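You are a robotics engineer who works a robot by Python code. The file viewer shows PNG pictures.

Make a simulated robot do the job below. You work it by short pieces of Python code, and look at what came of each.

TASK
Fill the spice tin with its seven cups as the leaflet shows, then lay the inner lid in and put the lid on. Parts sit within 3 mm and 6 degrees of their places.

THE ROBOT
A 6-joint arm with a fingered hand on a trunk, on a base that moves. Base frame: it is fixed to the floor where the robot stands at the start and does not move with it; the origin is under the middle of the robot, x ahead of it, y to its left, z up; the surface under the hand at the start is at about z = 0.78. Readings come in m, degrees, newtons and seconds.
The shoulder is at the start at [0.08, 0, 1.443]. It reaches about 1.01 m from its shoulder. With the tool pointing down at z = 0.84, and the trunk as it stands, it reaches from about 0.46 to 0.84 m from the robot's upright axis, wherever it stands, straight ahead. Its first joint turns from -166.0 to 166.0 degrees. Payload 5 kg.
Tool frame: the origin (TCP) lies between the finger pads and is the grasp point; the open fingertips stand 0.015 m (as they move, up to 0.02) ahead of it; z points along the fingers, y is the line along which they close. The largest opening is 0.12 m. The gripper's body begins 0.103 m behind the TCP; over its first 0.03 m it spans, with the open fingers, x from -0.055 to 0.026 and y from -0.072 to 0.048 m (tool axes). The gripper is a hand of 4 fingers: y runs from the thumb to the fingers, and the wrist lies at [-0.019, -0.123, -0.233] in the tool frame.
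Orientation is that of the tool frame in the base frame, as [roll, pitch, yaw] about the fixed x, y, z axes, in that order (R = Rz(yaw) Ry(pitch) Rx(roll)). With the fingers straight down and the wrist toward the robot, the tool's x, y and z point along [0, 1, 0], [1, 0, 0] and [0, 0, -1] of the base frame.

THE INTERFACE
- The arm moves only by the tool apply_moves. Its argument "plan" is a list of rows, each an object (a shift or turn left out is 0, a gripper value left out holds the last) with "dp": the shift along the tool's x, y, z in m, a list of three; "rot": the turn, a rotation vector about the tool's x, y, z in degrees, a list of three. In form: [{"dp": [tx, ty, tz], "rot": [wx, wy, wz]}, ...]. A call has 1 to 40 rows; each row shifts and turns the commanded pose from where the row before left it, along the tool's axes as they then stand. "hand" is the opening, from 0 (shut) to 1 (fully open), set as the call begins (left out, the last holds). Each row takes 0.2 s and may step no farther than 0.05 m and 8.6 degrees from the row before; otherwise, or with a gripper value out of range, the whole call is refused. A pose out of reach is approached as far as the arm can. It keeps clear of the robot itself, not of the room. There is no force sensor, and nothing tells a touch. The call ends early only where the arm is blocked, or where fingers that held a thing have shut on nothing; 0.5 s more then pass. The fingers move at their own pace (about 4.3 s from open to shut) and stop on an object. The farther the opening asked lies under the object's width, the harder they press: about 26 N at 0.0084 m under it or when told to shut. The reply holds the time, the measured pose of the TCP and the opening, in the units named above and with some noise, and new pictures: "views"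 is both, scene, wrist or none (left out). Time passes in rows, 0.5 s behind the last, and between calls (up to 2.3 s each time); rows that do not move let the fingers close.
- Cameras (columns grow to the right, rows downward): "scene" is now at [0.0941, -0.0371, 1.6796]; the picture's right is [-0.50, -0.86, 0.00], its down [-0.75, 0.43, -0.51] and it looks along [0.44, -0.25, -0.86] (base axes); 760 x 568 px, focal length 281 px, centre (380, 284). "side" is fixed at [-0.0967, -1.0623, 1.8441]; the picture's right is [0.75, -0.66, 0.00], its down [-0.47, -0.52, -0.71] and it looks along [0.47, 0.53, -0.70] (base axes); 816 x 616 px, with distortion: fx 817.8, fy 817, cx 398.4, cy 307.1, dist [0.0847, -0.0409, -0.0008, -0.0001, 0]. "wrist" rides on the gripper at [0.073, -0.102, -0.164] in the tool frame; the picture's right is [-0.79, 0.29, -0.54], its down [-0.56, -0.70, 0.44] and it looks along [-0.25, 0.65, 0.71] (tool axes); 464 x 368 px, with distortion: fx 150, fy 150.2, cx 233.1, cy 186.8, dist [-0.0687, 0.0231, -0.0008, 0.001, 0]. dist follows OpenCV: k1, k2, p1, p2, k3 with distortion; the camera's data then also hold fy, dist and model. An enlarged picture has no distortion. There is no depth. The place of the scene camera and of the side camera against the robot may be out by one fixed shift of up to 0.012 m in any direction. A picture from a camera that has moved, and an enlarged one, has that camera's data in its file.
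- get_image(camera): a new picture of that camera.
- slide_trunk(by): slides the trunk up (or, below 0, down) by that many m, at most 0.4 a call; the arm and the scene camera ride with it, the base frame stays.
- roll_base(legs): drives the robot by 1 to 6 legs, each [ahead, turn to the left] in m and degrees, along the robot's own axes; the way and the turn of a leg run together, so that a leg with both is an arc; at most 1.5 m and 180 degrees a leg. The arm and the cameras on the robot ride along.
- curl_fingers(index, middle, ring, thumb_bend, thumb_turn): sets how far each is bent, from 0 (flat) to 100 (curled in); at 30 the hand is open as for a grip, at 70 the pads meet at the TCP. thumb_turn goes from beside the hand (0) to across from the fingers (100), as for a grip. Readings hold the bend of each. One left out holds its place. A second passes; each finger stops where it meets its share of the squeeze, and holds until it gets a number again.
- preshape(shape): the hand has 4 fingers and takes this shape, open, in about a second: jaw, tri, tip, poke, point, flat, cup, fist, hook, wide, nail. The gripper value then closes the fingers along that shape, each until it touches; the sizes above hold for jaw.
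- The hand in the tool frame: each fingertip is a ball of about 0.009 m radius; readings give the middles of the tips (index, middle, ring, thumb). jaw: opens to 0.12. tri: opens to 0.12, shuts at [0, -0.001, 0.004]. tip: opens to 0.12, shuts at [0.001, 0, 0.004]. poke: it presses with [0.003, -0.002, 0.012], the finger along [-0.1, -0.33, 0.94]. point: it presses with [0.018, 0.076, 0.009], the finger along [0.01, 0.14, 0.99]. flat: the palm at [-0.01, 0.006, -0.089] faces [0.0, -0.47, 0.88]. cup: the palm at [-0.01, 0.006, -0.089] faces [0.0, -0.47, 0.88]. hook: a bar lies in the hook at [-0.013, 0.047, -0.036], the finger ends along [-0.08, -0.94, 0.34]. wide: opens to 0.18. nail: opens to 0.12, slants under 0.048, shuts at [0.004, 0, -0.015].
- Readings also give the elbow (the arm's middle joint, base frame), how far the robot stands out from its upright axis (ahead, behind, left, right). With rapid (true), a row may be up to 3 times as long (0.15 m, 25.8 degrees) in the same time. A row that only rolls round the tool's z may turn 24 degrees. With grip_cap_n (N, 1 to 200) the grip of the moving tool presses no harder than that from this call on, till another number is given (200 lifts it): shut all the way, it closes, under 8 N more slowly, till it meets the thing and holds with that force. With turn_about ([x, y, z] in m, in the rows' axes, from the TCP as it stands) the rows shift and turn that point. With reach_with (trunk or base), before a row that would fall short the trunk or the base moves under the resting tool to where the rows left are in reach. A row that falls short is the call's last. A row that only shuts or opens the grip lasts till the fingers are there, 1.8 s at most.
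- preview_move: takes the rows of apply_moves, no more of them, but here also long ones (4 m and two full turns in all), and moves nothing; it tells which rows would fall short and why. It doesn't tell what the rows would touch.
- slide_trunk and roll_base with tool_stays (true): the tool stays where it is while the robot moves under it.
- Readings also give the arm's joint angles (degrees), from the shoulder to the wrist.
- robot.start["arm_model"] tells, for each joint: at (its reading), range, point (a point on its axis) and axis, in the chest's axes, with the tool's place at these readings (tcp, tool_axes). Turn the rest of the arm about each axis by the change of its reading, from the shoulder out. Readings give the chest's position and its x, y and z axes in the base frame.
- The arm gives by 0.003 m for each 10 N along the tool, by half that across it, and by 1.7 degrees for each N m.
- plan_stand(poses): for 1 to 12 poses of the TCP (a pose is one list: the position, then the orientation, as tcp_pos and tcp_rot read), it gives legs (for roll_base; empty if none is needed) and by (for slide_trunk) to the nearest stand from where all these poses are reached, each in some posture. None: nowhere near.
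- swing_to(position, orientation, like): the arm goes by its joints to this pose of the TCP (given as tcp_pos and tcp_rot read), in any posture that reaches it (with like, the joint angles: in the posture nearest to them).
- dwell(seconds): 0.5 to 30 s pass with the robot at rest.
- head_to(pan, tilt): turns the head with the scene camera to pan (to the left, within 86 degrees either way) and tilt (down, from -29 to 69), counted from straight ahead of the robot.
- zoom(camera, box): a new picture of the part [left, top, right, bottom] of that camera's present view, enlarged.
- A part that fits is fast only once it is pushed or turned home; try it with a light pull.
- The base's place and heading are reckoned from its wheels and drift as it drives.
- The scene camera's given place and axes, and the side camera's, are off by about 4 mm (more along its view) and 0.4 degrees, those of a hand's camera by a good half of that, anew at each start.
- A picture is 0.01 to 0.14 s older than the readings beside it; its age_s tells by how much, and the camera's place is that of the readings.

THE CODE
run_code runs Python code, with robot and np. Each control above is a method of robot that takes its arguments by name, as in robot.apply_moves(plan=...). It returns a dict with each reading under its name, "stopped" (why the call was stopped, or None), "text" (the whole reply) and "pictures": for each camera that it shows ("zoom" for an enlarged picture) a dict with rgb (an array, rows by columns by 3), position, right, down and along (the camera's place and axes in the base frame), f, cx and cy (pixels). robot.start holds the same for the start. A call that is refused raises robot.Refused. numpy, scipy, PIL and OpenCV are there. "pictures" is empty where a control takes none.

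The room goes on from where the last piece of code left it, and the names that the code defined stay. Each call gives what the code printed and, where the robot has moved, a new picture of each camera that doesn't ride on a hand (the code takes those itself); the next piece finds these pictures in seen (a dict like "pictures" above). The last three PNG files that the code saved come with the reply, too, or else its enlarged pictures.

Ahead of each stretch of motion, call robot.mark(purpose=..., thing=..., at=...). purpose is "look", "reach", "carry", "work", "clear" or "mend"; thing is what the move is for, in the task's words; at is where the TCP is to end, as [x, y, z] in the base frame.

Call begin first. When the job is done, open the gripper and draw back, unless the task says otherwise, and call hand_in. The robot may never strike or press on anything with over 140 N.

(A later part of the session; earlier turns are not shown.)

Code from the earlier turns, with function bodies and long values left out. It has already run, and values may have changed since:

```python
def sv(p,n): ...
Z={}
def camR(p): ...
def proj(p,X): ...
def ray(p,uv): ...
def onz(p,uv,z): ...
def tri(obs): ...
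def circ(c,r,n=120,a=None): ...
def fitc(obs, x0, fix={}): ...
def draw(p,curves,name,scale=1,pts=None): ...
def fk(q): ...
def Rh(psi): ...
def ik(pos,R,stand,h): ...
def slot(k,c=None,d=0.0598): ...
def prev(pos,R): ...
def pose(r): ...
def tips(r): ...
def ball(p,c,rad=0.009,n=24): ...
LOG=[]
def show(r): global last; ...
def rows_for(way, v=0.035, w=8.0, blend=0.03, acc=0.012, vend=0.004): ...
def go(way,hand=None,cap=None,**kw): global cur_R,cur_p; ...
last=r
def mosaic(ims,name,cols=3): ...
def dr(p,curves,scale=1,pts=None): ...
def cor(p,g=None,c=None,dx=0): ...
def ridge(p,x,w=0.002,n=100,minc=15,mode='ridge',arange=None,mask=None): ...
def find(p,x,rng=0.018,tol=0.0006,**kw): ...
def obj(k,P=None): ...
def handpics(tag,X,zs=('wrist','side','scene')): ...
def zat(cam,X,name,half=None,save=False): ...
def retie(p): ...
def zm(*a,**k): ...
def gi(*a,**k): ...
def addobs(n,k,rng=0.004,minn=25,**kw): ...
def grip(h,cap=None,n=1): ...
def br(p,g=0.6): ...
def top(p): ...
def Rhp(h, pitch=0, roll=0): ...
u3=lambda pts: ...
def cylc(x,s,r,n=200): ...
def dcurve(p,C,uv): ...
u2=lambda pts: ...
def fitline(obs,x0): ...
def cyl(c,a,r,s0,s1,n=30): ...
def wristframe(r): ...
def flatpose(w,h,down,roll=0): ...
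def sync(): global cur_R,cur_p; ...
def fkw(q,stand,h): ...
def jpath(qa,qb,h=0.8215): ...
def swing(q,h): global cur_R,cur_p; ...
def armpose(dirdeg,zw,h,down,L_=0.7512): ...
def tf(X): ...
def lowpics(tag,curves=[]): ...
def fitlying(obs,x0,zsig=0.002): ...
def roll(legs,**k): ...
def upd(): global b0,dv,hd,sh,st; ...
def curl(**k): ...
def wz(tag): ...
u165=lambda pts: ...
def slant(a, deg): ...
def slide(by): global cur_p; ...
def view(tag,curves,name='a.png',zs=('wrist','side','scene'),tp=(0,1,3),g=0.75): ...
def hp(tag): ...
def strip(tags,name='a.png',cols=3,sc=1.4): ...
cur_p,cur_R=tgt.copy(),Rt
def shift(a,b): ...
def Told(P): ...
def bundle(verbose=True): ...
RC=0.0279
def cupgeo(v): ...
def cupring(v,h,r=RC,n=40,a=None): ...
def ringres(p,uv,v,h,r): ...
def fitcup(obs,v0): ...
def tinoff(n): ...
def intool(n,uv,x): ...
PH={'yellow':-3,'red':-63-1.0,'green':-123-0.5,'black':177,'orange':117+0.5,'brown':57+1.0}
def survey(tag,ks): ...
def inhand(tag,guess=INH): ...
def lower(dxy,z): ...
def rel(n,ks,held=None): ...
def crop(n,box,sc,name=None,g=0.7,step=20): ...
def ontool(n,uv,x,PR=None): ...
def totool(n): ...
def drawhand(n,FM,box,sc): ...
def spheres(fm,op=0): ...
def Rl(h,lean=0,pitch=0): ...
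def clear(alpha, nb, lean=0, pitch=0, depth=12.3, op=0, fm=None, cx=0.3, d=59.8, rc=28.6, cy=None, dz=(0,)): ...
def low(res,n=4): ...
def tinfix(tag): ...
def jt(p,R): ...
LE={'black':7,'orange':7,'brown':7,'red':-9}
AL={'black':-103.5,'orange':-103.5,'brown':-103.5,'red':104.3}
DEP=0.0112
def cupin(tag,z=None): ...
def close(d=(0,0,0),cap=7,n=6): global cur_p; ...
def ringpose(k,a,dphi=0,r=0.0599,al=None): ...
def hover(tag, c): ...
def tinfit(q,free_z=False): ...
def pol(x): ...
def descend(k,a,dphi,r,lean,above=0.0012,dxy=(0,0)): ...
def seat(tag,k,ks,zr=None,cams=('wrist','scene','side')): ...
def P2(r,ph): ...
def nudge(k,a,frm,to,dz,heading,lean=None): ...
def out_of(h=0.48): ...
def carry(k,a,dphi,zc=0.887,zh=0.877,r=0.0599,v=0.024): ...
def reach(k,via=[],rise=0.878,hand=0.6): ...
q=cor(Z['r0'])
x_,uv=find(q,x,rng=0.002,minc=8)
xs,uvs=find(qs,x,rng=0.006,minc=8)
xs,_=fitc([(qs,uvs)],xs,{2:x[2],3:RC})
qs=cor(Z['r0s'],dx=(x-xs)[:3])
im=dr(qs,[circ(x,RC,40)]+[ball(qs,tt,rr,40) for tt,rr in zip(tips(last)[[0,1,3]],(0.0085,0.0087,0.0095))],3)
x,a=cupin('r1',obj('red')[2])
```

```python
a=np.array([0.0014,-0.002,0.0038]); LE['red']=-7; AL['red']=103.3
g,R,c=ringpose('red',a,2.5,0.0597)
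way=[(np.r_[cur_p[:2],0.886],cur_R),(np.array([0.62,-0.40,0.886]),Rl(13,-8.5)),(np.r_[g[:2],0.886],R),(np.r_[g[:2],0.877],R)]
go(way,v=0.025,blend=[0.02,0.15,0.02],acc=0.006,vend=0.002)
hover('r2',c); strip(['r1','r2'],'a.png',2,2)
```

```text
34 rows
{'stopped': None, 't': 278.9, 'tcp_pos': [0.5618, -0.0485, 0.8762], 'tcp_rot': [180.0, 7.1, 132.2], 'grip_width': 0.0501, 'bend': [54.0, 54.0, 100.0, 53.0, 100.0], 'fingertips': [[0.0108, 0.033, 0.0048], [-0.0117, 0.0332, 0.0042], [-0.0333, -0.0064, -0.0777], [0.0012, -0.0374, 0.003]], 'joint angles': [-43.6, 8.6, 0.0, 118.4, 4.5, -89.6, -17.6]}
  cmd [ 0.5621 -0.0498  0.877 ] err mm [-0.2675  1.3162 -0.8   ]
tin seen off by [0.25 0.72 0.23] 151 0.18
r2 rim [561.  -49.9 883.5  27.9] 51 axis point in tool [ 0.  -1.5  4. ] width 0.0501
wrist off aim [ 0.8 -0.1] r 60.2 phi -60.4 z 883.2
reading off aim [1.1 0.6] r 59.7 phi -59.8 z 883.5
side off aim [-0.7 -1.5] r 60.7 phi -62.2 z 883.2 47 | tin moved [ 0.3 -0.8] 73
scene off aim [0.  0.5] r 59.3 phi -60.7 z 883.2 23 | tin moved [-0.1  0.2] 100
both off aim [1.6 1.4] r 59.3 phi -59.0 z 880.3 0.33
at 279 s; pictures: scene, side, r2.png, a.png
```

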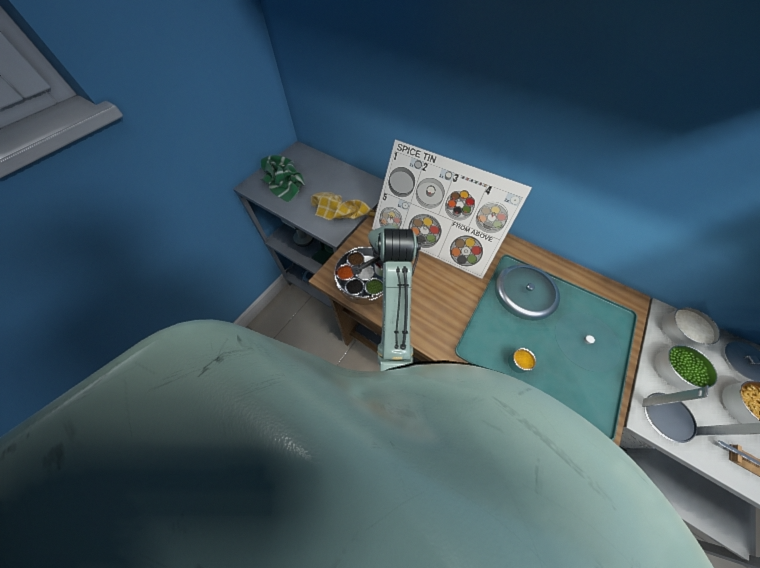

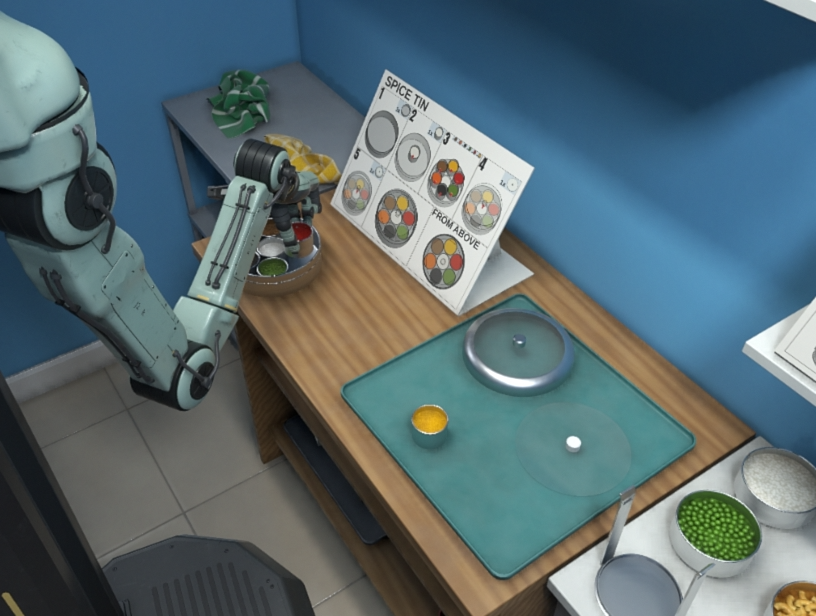

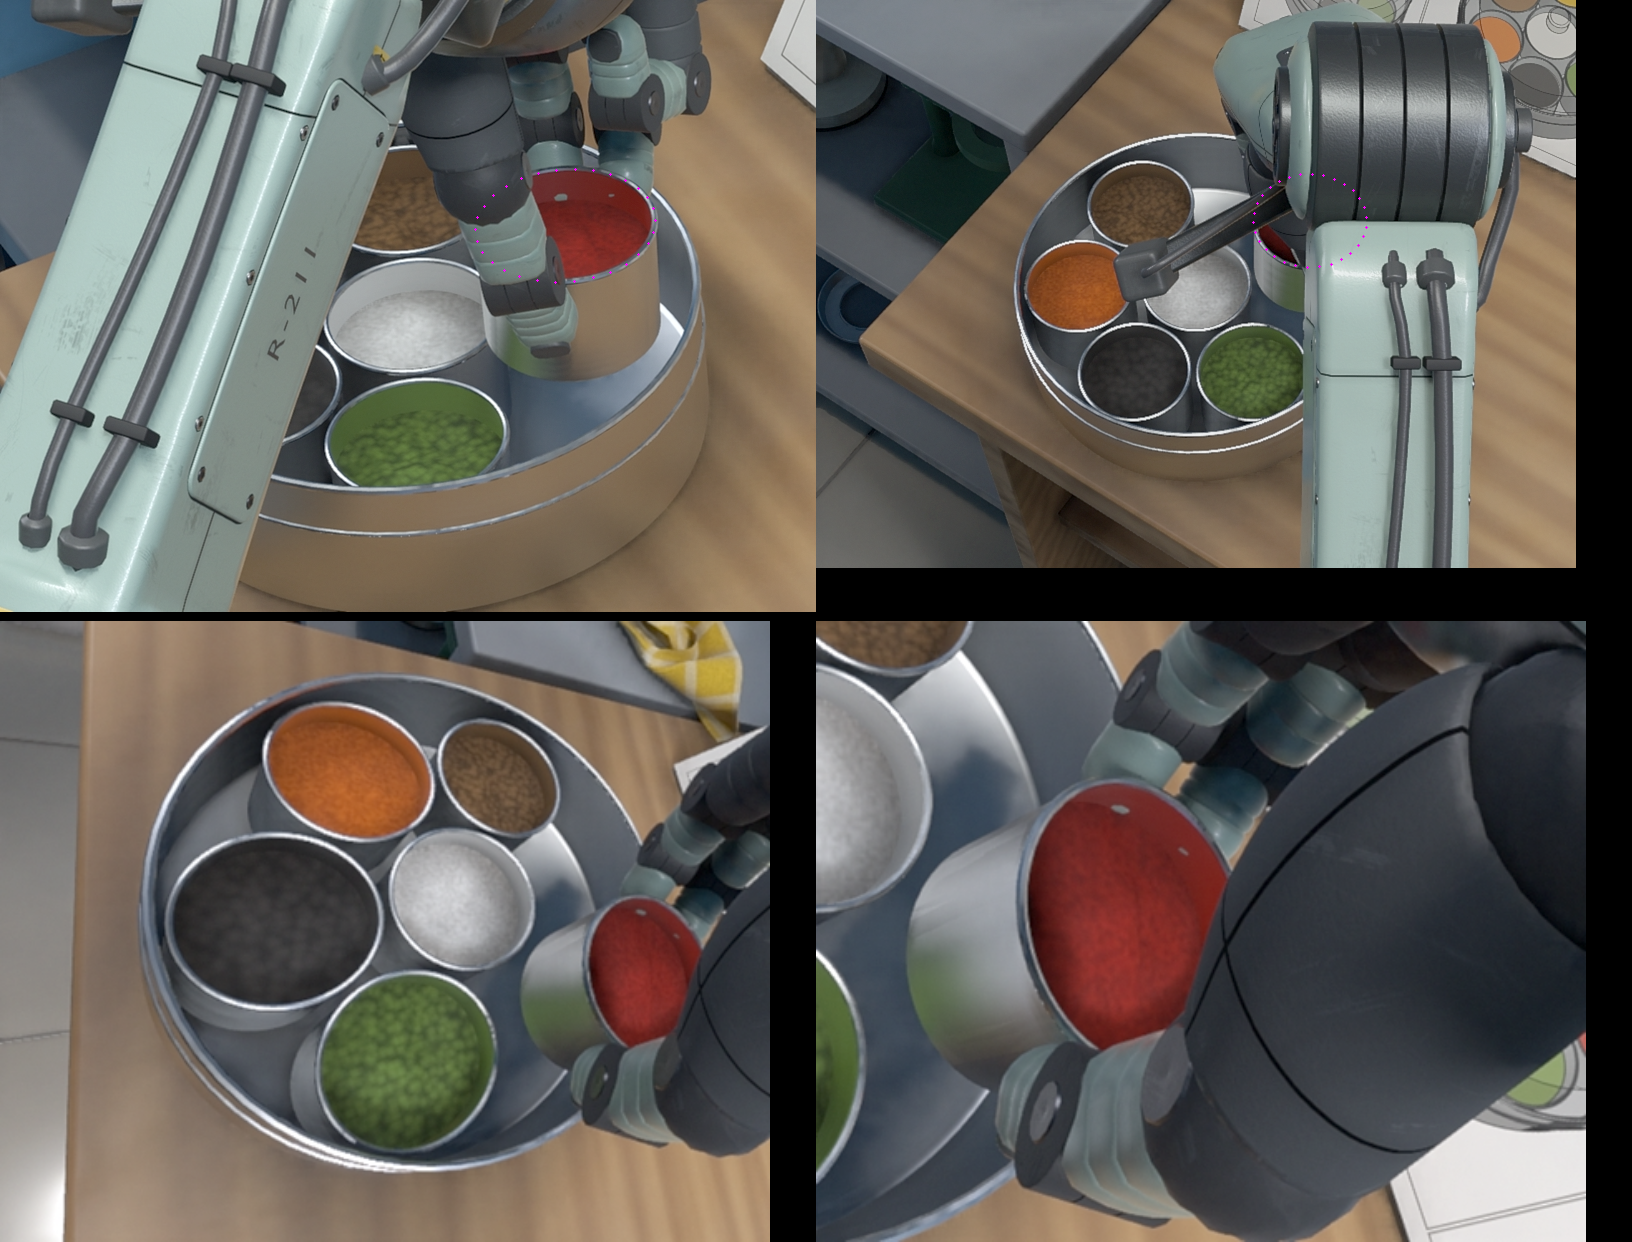

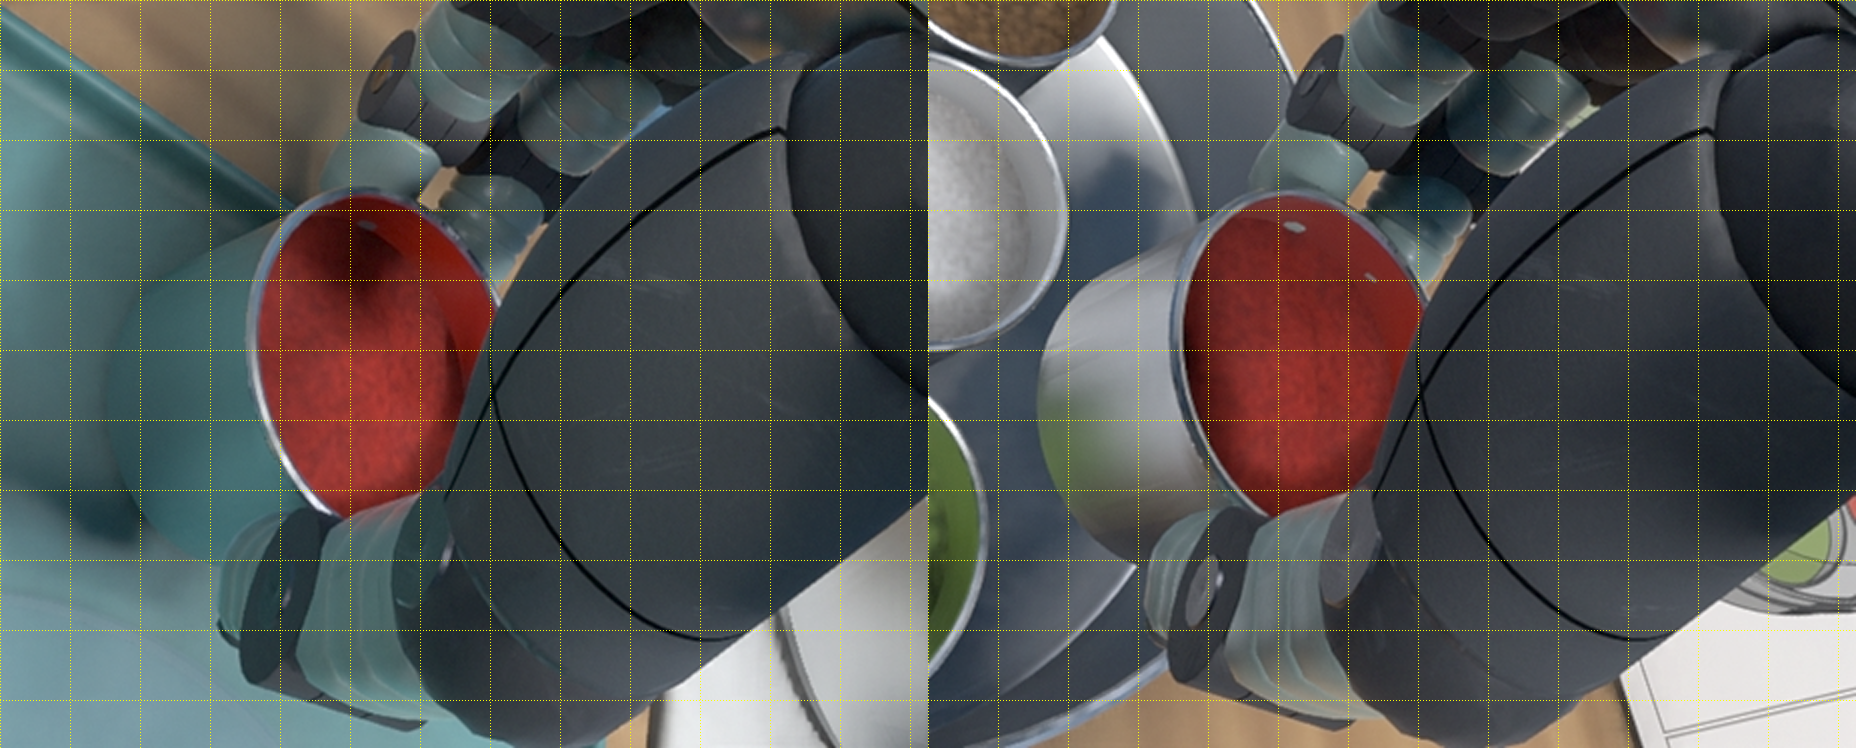

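```python
a=np.array([0.0003,-0.0016,0.004]); AL['red']=103.6
c=descend('red',a,2.0,0.0602,-7.7,above=0.0022)
p,R=pose(last); zr=p+R@a+[0,0,DEP]; print(zr)
res=seat('r3','red',['green','white'],zr)
```

```text
9 rows
{'stopped': None, 't': 281.0, 'tcp_pos': [0.5616, -0.0489, 0.8233], 'tcp_rot': [179.8, 8.0, 132.2], 'grip_width': 0.0501, 'bend': [54.0, 54.0, 100.0, 53.0, 100.0], 'fingertips': [[0.0108, 0.033, 0.0048], [-0.0117, 0.0332, 0.0042], [-0.0333, -0.0064, -0.0777], [0.0012, -0.0374, 0.003]], 'joint angles': [-44.0, 5.0, 0.0, 113.2, 3.7, -80.4, -18.4]}
  cmd [ 0.5608 -0.0499  0.8237] err mm [ 0.8263  1.0172 -0.385 ]
[ 0.5606 -0.0502  0.8305]
wrist tin [-0.2  0.5 -1.2] n111 | red r 60.4 phi -59.9 z 830.5 n48 | green r 60.4 phi -122.9 z 828.7 n90 | white r 0.7 phi -57.7 z 828.7 n48
scene tin [-0.2  0.4 -0. ] n121 | red r 60.1 phi -60.1 z 830.5 n15 | green r 60.9 phi -122.8 z 828.7 n75 | white r 0.8 phi -94.4 z 828.7 n58
side tin [ 0.8 -0.9 -0. ] n70 | red r 57.9 phi -60.1 z 830.5 n52 | green r 60.5 phi -123.9 z 828.7 n70 | white r 0.5 phi 156.7 z 828.7 n21
at 281 s; pictures: scene, side, r3.png
```

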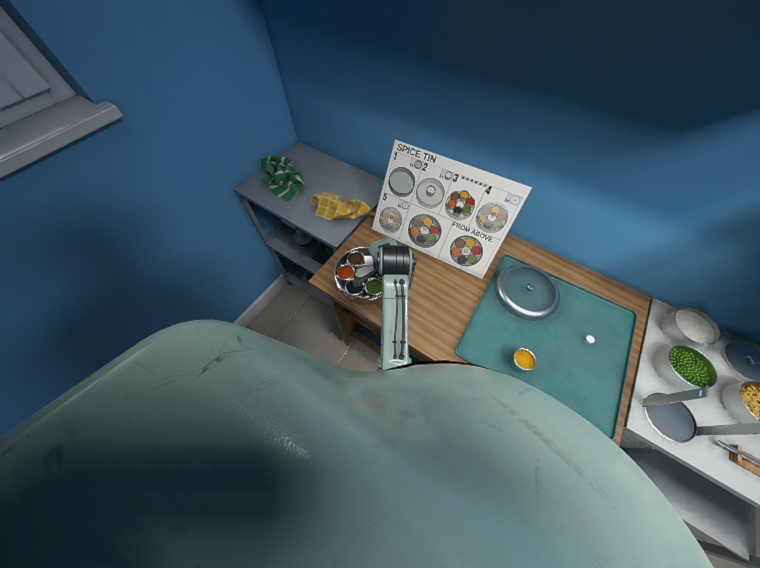

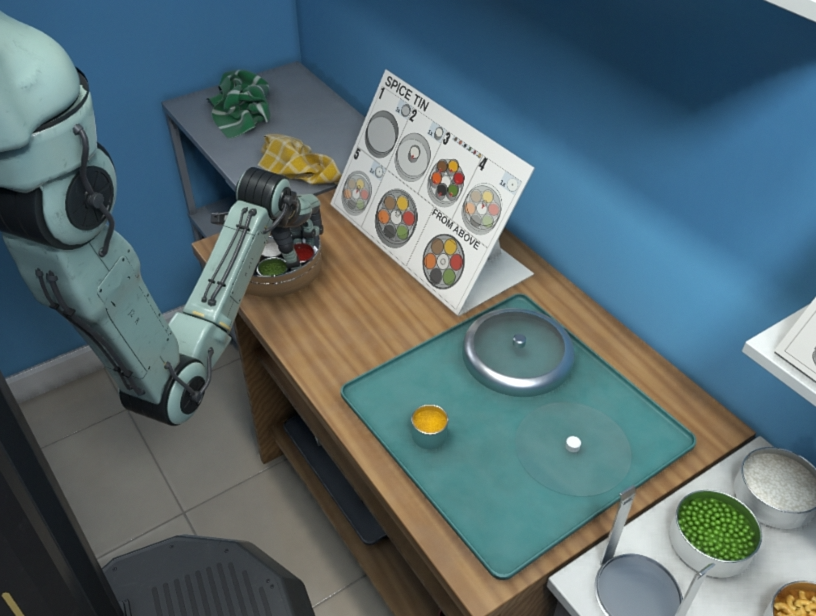

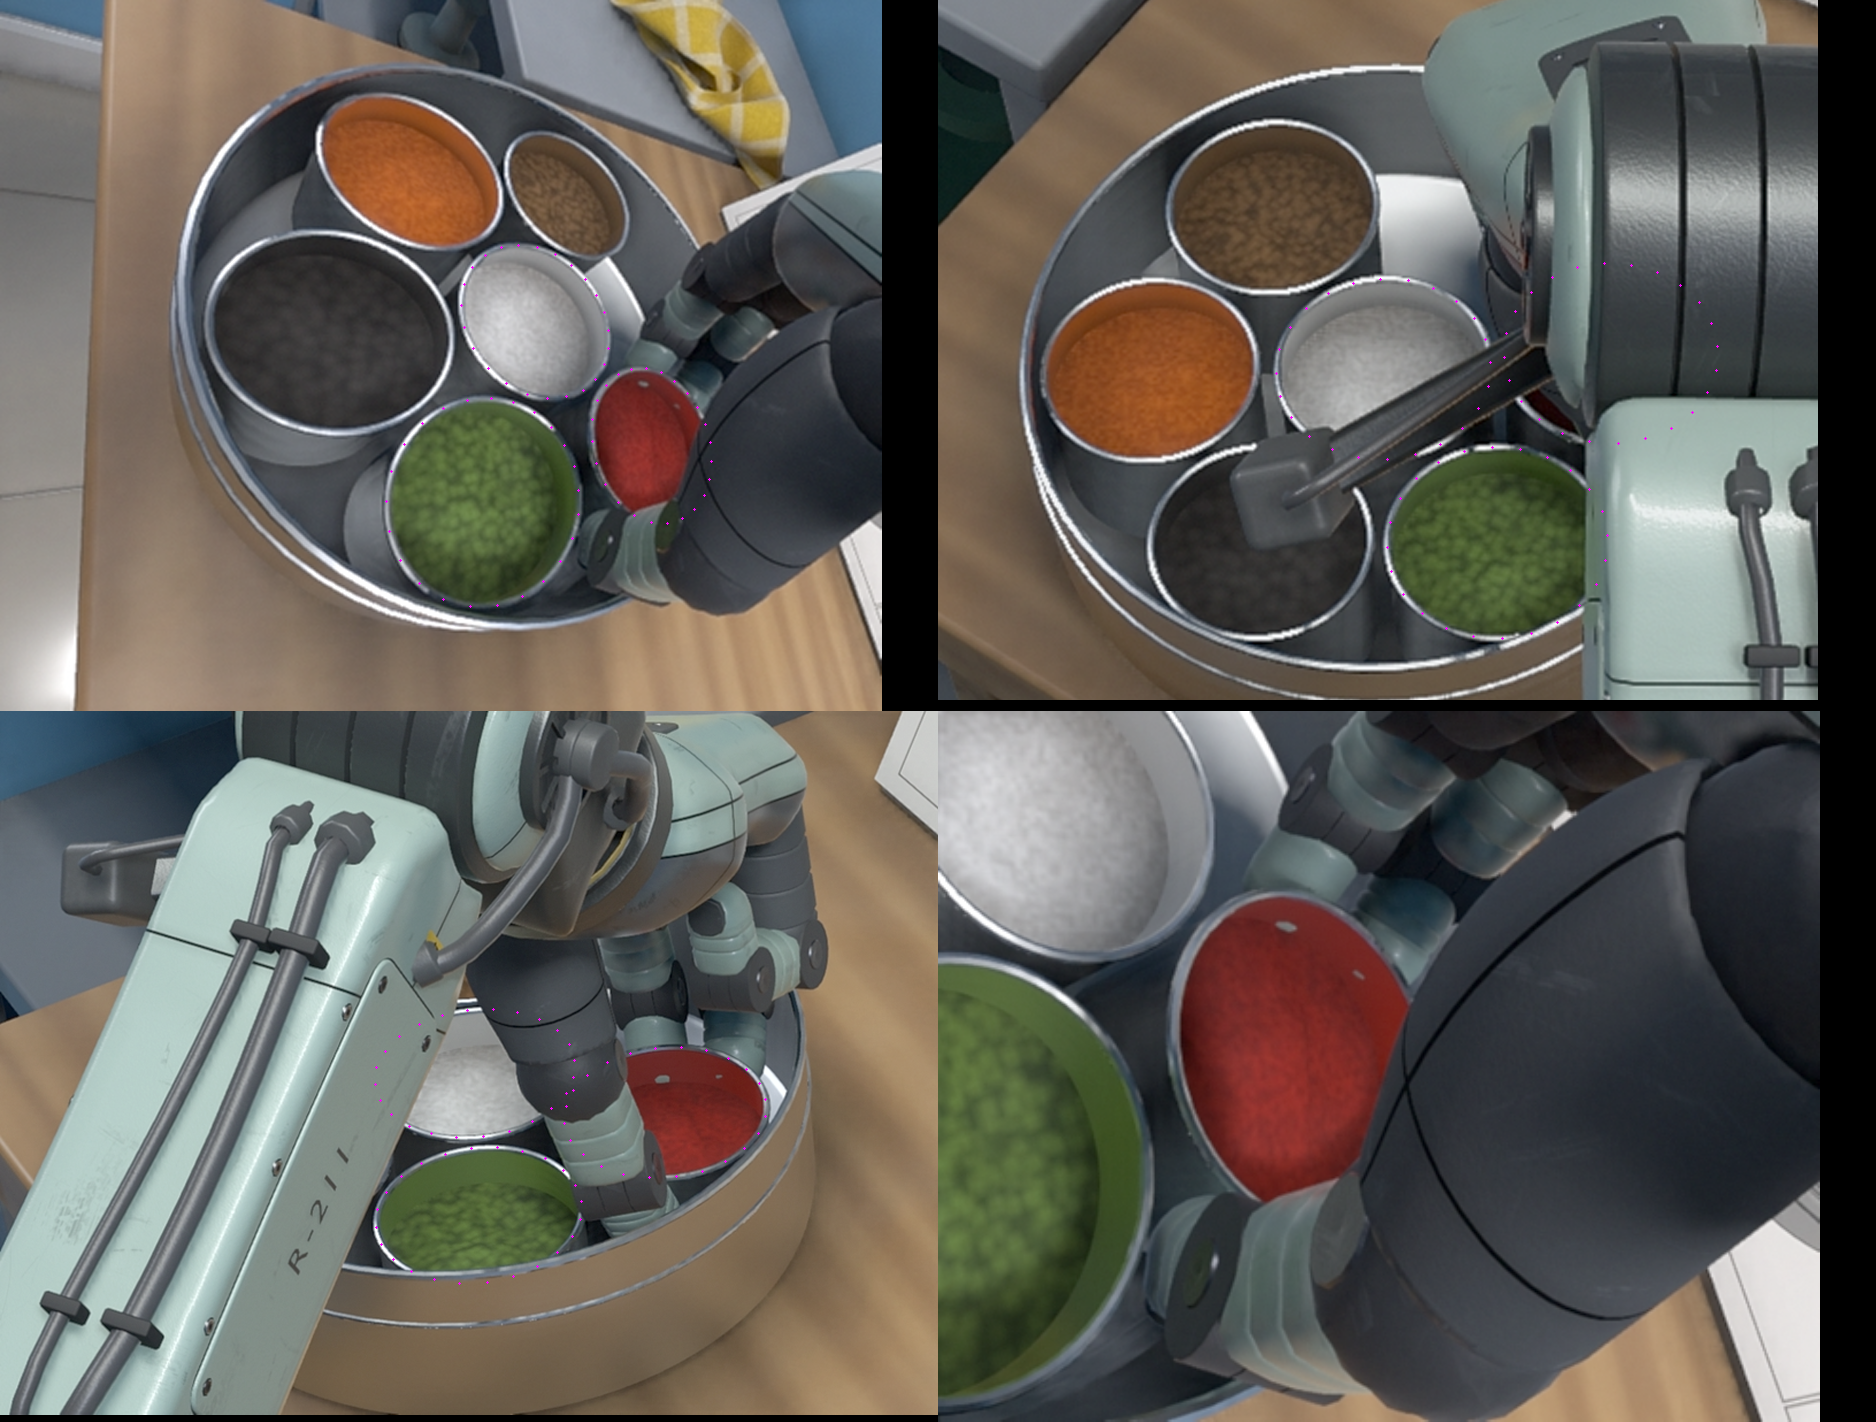

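```python
nudge('red',a,(60.1,-60.0),(60.0,-63.4),-2.3,40.3)
res=seat('r4','red',['green','white'])
```

```text
3 rows
{'stopped': None, 't': 281.9, 'tcp_pos': [0.5585, -0.0509, 0.8212], 'tcp_rot': [179.7, 7.9, 130.8], 'grip_width': 0.05, 'bend': [54.0, 54.0, 100.0, 53.0, 100.0], 'fingertips': [[0.0108, 0.033, 0.0048], [-0.0117, 0.0332, 0.0042], [-0.0333, -0.0064, -0.0777], [0.0012, -0.0374, 0.003]], 'joint angles': [-44.5, 4.3, 0.0, 113.6, 2.5, -80.0, -16.6]}
  cmd [ 0.5576 -0.0516  0.8214] err mm [ 0.872   0.6512 -0.185 ]
wrist tin [-0.4  0.1 -0.4] n123 | red r 60.1 phi -63.8 z 828.7 n43 | green r 60.4 phi -122.8 z 828.7 n95 | white r 0.8 phi -59.5 z 828.7 n49
scene tin [-0.1  0.4 -0. ] n122 | red r 60.2 phi -64.2 z 828.7 n13 | green r 60.9 phi -122.8 z 828.7 n74 | white r 0.8 phi -93.3 z 828.7 n56
side tin [ 0.8 -0.9 -0. ] n69 | red r 58.9 phi -64.9 z 828.7 n40 | green r 60.5 phi -123.9 z 828.7 n58 | white r 0.5 phi 153.6 z 828.7 n23
at 282 s; pictures: scene, side, r4.png
```

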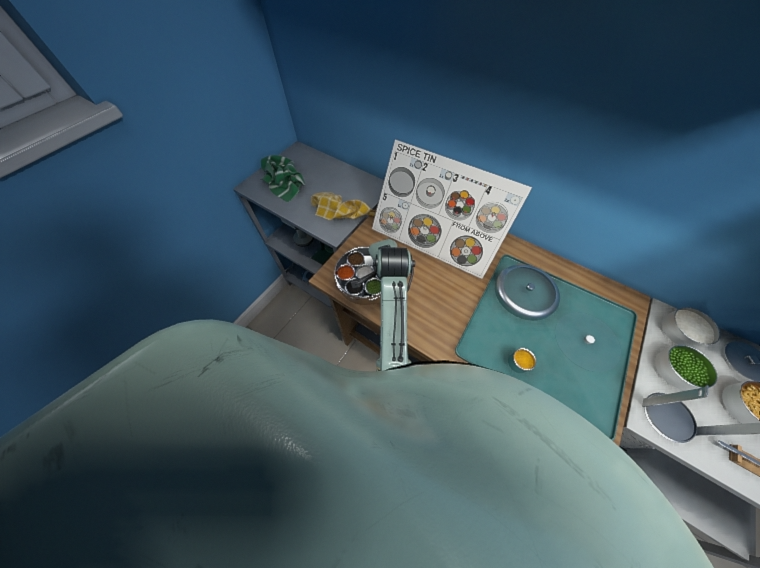

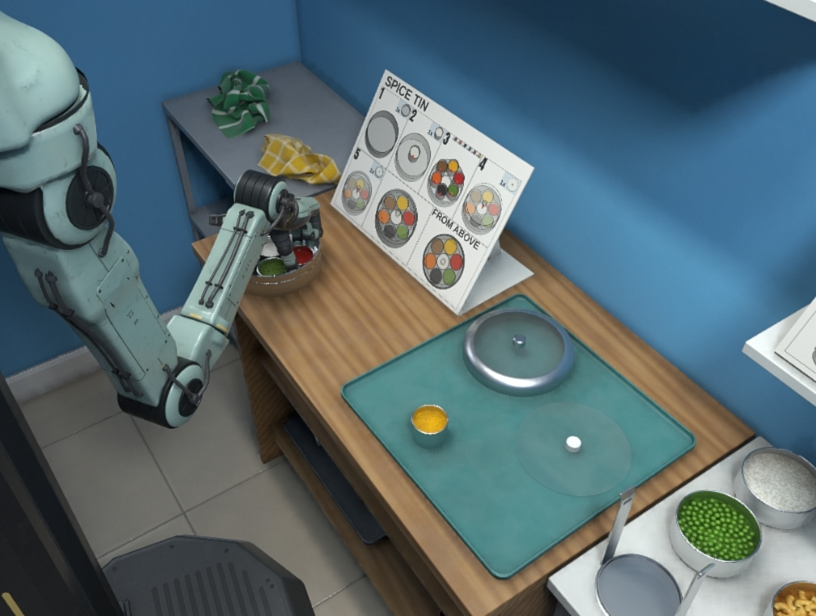

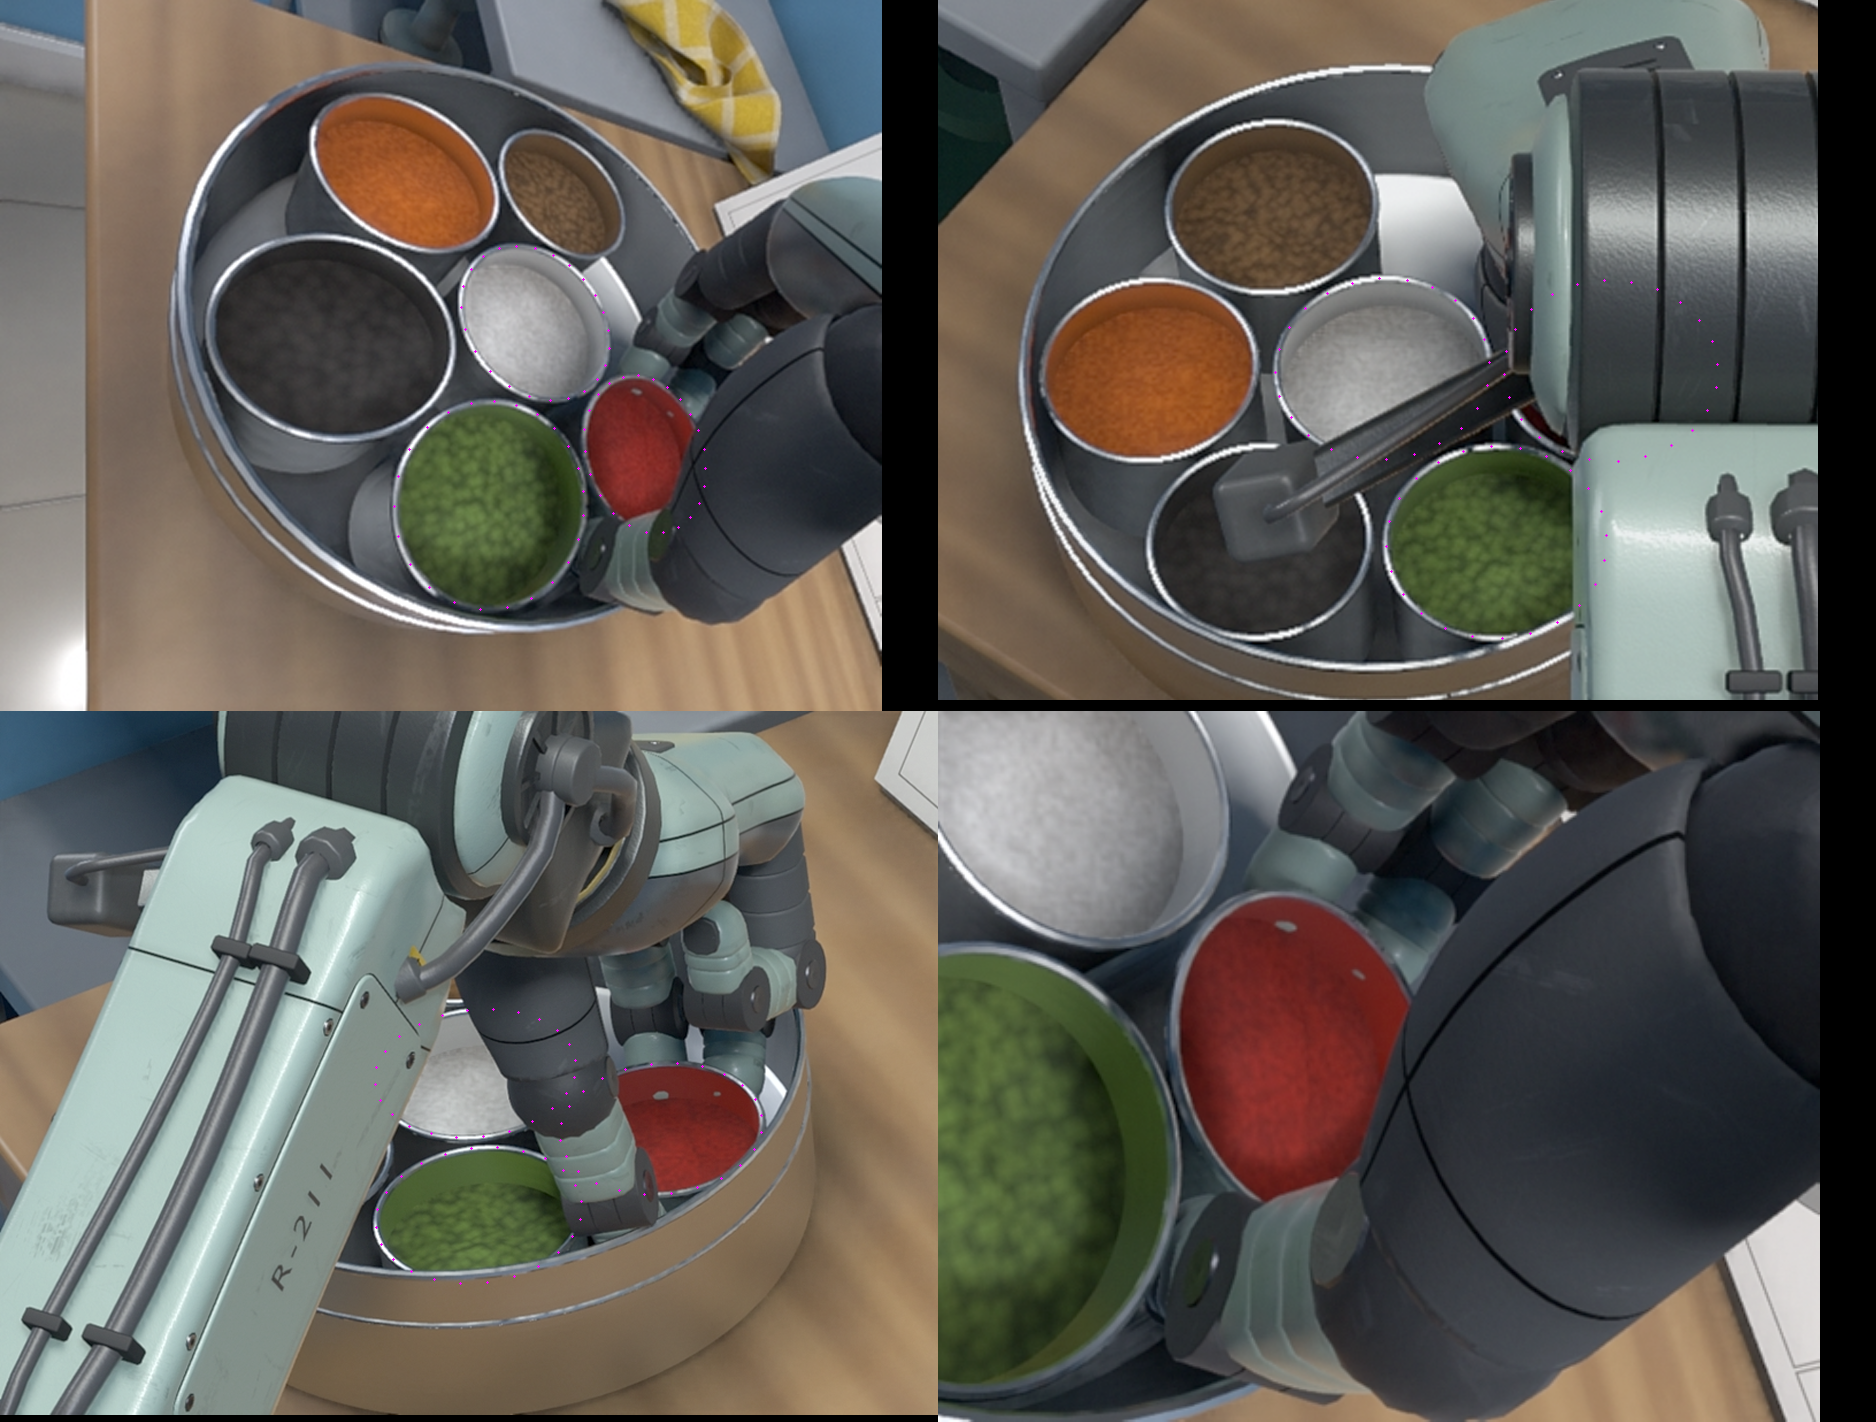

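```python
robot.mark(purpose='clear',thing='red cup',at=(cur_p+[0,0,0.045]).tolist())
r=grip(0.468)
assert r['grip_width']>0.053
go([(cur_p+[0,0,0.045],cur_R)],v=0.014,acc=0.004,vend=0.008)
res=seat('r5','red',['green','white','brown'])
for L in LOG:
    if L.get('shape')=='tip': print(L['t'],L['grip_width'],L['bend'],(np.array(L['fingertips'])*1000).round(1).tolist(),L['tcp_rot'])
print([(k,Z[k]['r'].get('shape'),Z[k]['r'].get('grip_width')) for k in Z if isinstance(Z[k],dict) and 'r' in Z[k] and Z[k]['r'].get('shape')=='tip'])
```

```text
{'stopped': None, 't': 282.9, 'tcp_pos': [0.5584, -0.0508, 0.8214], 'tcp_rot': [179.8, 7.9, 130.6], 'grip_width': 0.0543, 'bend': [51.0, 52.0, 100.0, 52.0, 100.0], 'fingertips': [[0.0106, 0.0356, 0.0053], [-0.0109, 0.0363, 0.0043], [-0.0333, -0.0064, -0.0777], [0.0002, -0.0381, 0.0045]], 'joint angles': [-44.6, 4.3, 0.0, 113.6, 2.4, -80.1, -16.5]}
  cmd [ 0.5576 -0.0516  0.8214] err mm [0.772  0.7512 0.015 ]
6 rows
{'stopped': None, 't': 284.5, 'tcp_pos': [0.5571, -0.0514, 0.8665], 'tcp_rot': [179.7, 8.1, 130.7], 'grip_width': 0.0561, 'bend': [51.0, 51.0, 96.0, 52.0, 100.0], 'fingertips': [[0.0109, 0.0371, 0.0041], [-0.0103, 0.0374, 0.0054], [-0.0336, -0.0083, -0.0669], [0.0, -0.0384, 0.0044]], 'joint angles': [-44.5, 6.9, 0.0, 118.6, 2.5, -87.5, -16.3]}
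  cmd [ 0.5576 -0.0516  0.8664] err mm [-0.528   0.1512  0.115 ]
wrist tin [-0.6  0.4  0.1] n147 | red r 59.1 phi -63.9 z 828.7 n86 | green r 60.3 phi -122.8 z 828.7 n99 | white r 0.3 phi -76.5 z 828.7 n73 | brown r 59.5 phi 57.7 z 828.7 n91
scene tin [-0.2  0.2 -0. ] n125 | red r 59.3 phi -64.0 z 828.7 n33 | green r 60.9 phi -122.7 z 828.7 n73 | white r 0.6 phi -73.4 z 828.7 n56 | brown r 59.4 phi 57.5 z 828.7 n91
side tin [ 0.4 -0.8 -0. ] n84 | red r 58.3 phi -64.2 z 828.7 n65 | green r 60.5 phi -123.6 z 828.7 n78 | white r 0.2 phi 168.4 z 828.7 n51 | brown r 60.0 phi 58.2 z 828.7 n22
0.9 0.1161 [32.0, 90.0, 94.0, 30.0, 97.0] [[0.6, 63.8, 5.2], [-12.1, -4.0, -49.9], [-32.6, -8.5, -63.4], [0.2, -69.7, 2.2]] [180.0, 0.0, 90.0]
3.0 0.0811 [43.0, 93.0, 95.0, 43.0, 100.0] [[-0.3, 48.0, 4.8], [-11.9, -4.6, -56.8], [-32.8, -8.1, -64.6], [-1.1, -50.6, 4.1]] [180.0, 0.0, 90.0]
14.6 0.0811 [43.0, 93.0, 95.0, 43.0, 100.0] [[-0.3, 48.0, 4.8], [-11.7, -4.1, -55.7], [-32.8, -8.1, -64.6], [-1.1, -50.6, 4.1]] [-179.9, 0.0, 68.9]
16.5 0.0811 [43.0, 93.0, 95.0, 43.0, 100.0] [[-0.3, 48.0, 4.8], [-11.7, -4.1, -55.7], [-32.8, -8.1, -64.6], [-1.1, -50.6, 4.1]] [-179.9, 0.0, 68.9]
18.4 0.0812 [43.0, 93.0, 95.0, 43.0, 100.0] [[-0.3, 48.0, 4.8], [-11.7, -4.1, -55.7], [-32.8, -8.1, -64.6], [-1.1, -50.6, 4.1]] [179.7, 0.0, 48.0]
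19.8 0.0699 [46.0, 93.0, 95.0, 46.0, 100.0] [[-0.4, 42.8, 4.7], [-12.4, -3.5, -55.1], [-32.8, -8.1, -64.6], [0.3, -44.7, 3.1]] [179.9, 0.1, 48.0]
21.5 0.0495 [53.0, 97.0, 99.0, 53.0, 100.0] [[0.1, 33.8, 5.3], [-12.3, -5.2, -62.8], [-33.5, -8.1, -71.3], [-0.6, -37.1, 3.7]] [179.9, 0.2, 48.0]
24.3 0.0271 [61.0, 93.0, 95.0, 60.0, 100.0] [[0.8, 20.7, 5.0], [-12.0, -5.2, -56.9], [-33.2, -9.4, -65.3], [-0.5, -23.8, 3.5]] [-179.9, 0.2, 74.7]
31.8 0.0979 [37.0, 93.0, 95.0, 38.0, 99.0] [[0.0, 57.4, 5.0], [-12.0, -5.2, -56.9], [-32.7, -7.0, -64.6], [0.0, -58.1, 3.7]] [-179.9, 0.2, 175.1]
35.1 0.0979 [37.0, 93.0, 95.0, 38.0, 99.0] [[0.0, 57.4, 5.0], [-12.0, -5.2, -56.9], [-32.7, -7.0, -64.6], [0.0, -58.1, 3.7]] [179.9, -0.2, 94.8]
37.4 0.0979 [37.0, 93.0, 95.0, 38.0, 99.0] [[0.0, 57.4, 5.0], [-12.0, -5.2, -56.9], [-32.7, -7.0, -64.6], [0.0, -58.1, 3.7]] [145.0, -0.1, 70.2]
42.9 0.0979 [37.0, 93.0, 95.0, 38.0, 99.0] [[0.0, 57.4, 5.0], [-12.0, -5.2, -56.9], [-32.7, -7.0, -64.6], [0.0, -58.1, 3.7]] [145.0, -0.1, 70.2]
44.7 0.0979 [37.0, 93.0, 95.0, 38.0, 99.0] [[0.0, 57.4, 5.0], [-12.0, -5.2, -56.9], [-32.7, -7.0, -64.6], [0.0, -58.1, 3.7]] [145.0, -0.1, 70.2]
45.8 0.0979 [37.0, 93.0, 95.0, 38.0, 99.0] [[0.0, 57.4, 5.0], [-12.0, -5.2, -56.9], [-32.7, -7.0, -64.6], [0.0, -58.1, 3.7]] [145.0, -0.1, 70.2]
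57.7 0.0979 [37.0, 93.0, 95.0, 38.0, 99.0] [[0.0, 57.4, 5.0], [-12.0, -5.2, -56.9], [-32.7, -7.0, -64.6], [0.0, -58.1, 3.7]] [144.7, -0.3, 69.0]
61.7 0.0979 [37.0, 93.0, 95.0, 38.0, 99.0] [[0.0, 57.4, 5.0], [-12.0, -5.2, -56.9], [-32.7, -7.0, -64.6], [0.0, -58.1, 3.7]] [132.9, 0.0, 104.7]
64.2 0.0979 [37.0, 93.0, 95.0, 38.0, 99.0] [[0.0, 57.4, 5.0], [-12.0, -5.2, -56.9], [-32.7, -7.0, -64.6], [0.0, -58.1, 3.7]] [139.2, 0.0, 104.7]
130.4 0.1144 [30.0, 92.0, 95.0, 33.0, 97.0] [[0.3, 67.7, 2.8], [-11.2, -4.1, -54.0], [-32.6, -8.3, -66.6], [-0.3, -69.2, 2.3]] [179.9, 0.0, 105.3]
132.3 0.1145 [30.0, 93.0, 95.0, 33.0, 97.0] [[0.3, 67.7, 2.8], [-12.0, -4.0, -55.3], [-32.6, -8.3, -66.6], [0.3, -70.7, 1.6]] [-180.0, 0.0, 104.6]
133.4 0.0767 [43.0, 93.0, 95.0, 45.0, 99.0] [[0.8, 47.1, 5.2], [-12.0, -4.0, -55.3], [-32.6, -8.3, -66.6], [-0.3, -46.4, 3.6]] [179.9, 0.0, 104.6]
134.5 0.0695 [46.0, 93.0, 95.0, 47.0, 100.0] [[-0.2, 43.7, 5.5], [-12.7, -4.1, -55.7], [-33.2, -7.3, -64.9], [-0.1, -44.0, 4.3]] [179.9, 0.0, 104.6]
136.0 0.0521 [53.0, 96.0, 98.0, 52.0, 100.0] [[0.1, 34.3, 5.3], [-11.2, -3.8, -60.6], [-32.9, -8.1, -69.9], [0.6, -35.8, 3.0]] [-180.0, 0.0, 104.6]
137.5 0.0516 [53.0, 100.0, 100.0, 52.0, 100.0] [[0.1, 34.3, 5.3], [-12.1, -2.3, -68.8], [-33.3, -4.9, -77.4], [0.6, -35.8, 3.0]] [179.9, 0.0, 104.6]
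138.7 0.0516 [53.0, 100.0, 100.0, 52.0, 100.0] [[0.1, 34.3, 5.3], [-12.1, -2.3, -68.8], [-33.3, -4.9, -77.4], [0.6, -35.8, 3.0]] [-180.0, 0.0, 104.6]
139.7 0.0516 [53.0, 100.0, 100.0, 52.0, 100.0] [[0.1, 34.3, 5.3], [-12.1, -2.3, -68.8], [-33.3, -4.9, -77.4], [0.6, -35.8, 3.0]] [179.9, 0.0, 104.6]
141.5 0.0516 [53.0, 100.0, 100.0, 52.0, 100.0] [[0.1, 34.3, 5.3], [-12.1, -2.3, -68.8], [-33.3, -4.9, -77.4], [0.6, -35.8, 3.0]] [-179.9, -0.3, 82.0]
142.4 0.0516 [53.0, 100.0, 100.0, 52.0, 100.0] [[0.1, 34.3, 5.3], [-12.1, -2.3, -68.8], [-33.3, -4.9, -77.4], [0.6, -35.8, 3.0]] [-179.9, -0.2, 82.0]
143.9 0.0657 [47.0, 93.0, 95.0, 48.0, 100.0] [[-0.8, 41.8, 5.4], [-12.7, -4.1, -56.6], [-32.9, -8.2, -66.0], [-0.1, -44.3, 3.0]] [-179.9, -0.2, 82.0]
145.1 0.0659 [47.0, 93.0, 95.0, 48.0, 100.0] [[-0.8, 41.8, 5.4], [-11.9, -3.3, -56.8], [-32.9, -7.4, -64.6], [-0.1, -44.3, 3.0]] [-179.9, -0.2, 82.0]
[('w1', 'tip', 0.0811), ('h1_side', 'tip', 0.0811), ('mat1_scene', 'tip', 0.0811), ('w1_cups', 'tip', 0.0811), ('w2', 'tip', 0.0811), ('h2_side', 'tip', 0.0811), ('c2_tin', 'tip', 0.0811), ('c2_gb', 'tip', 0.0811), ('c2_ob', 'tip', 0.0811), ('w2_green', 'tip', 0.0811), ('w2_black', 'tip', 0.0811), ('w2_yellow', 'tip', 0.0811), ('w2_orange', 'tip', 0.0811), ('w2_brown', 'tip', 0.0811), ('w2_white', 'tip', 0.0811), ('w2_lid', 'tip', 0.0811), ('w2_tips', 'tip', 0.0811), ('h3_wrist', 'tip', 0.0812), ('h3_side', 'tip', 0.0812), ('h3_scene', 'tip', 0.0812), ('w3', 'tip', 0.0812), ('w3b', 'tip', 0.0812), ('w3_black', 'tip', 0.0812), ('w3_yellow', 'tip', 0.0812), ('w3_orange', 'tip', 0.0812), ('w3_red', 'tip', 0.0812), ('c3_red', 'tip', 0.0812), ('h3i_wrist', 'tip', 0.0812), ('h3t_wrist', 'tip', 0.0812), ('h4_wrist', 'tip', 0.0699), ('h4_side', 'tip', 0.0699), ('h4b_wrist', 'tip', 0.0699), ('h4b_side',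 'tip', 0.0699), ('w4_black', 'tip', 0.0699), ('w4_yellow', 'tip', 0.0699), ('w4_orange', 'tip', 0.0699), ('h5_wrist', 'tip', 0.0495), ('h5_side', 'tip', 0.0495), ('f1_side', 'tip', 0.0271), ('f1_w', 'tip', 0.0271), ('f1_scene', 'tip', 0.0271), ('f2_side', 'tip', 0.0271), ('f2_scene', 'tip', 0.0271), ('f2_floor', 'tip', 0.0271), ('f3a', 'tip', 0.0271), ('f3b', 'tip', 0.0271), ('f3c', 'tip', 0.0271), ('f3d', 'tip', 0.0271), ('f3e', 'tip', 0.0271), ('chk', 'tip', 0.0271), ('f4_w', 'tip', 0.0979), ('f5a', 'tip', 0.0979), ('f5b', 'tip', 0.0979), ('f5c', 'tip', 0.0979), ('f5d', 'tip', 0.0979), ('f5s', 'tip', 0.0979), ('f6_w', 'tip', 0.0979), ('f7_w', 'tip', 0.0979), ('f8_w', 'tip', 0.0979), ('f9a', 'tip', 0.0979), ('f9b', 'tip', 0.0979), ('f10a', 'tip', 0.0979), ('g19_wrist', 'tip', 0.1145), ('g19_side', 'tip', 0.1145), ('m0', 'tip', 0.0695), ('m1', 'tip', 0.0521), ('m2', 'tip', 0.0516), ('m3', 'tip', 0.0516), ('m4', 'tip', 0.0516), ('m5', 'tip', 0.0516), ('m6', 'tip', 0.0516), ('m7', 'tip', 0.0657)]
at 284 s; pictures: scene, side, r5.png
```

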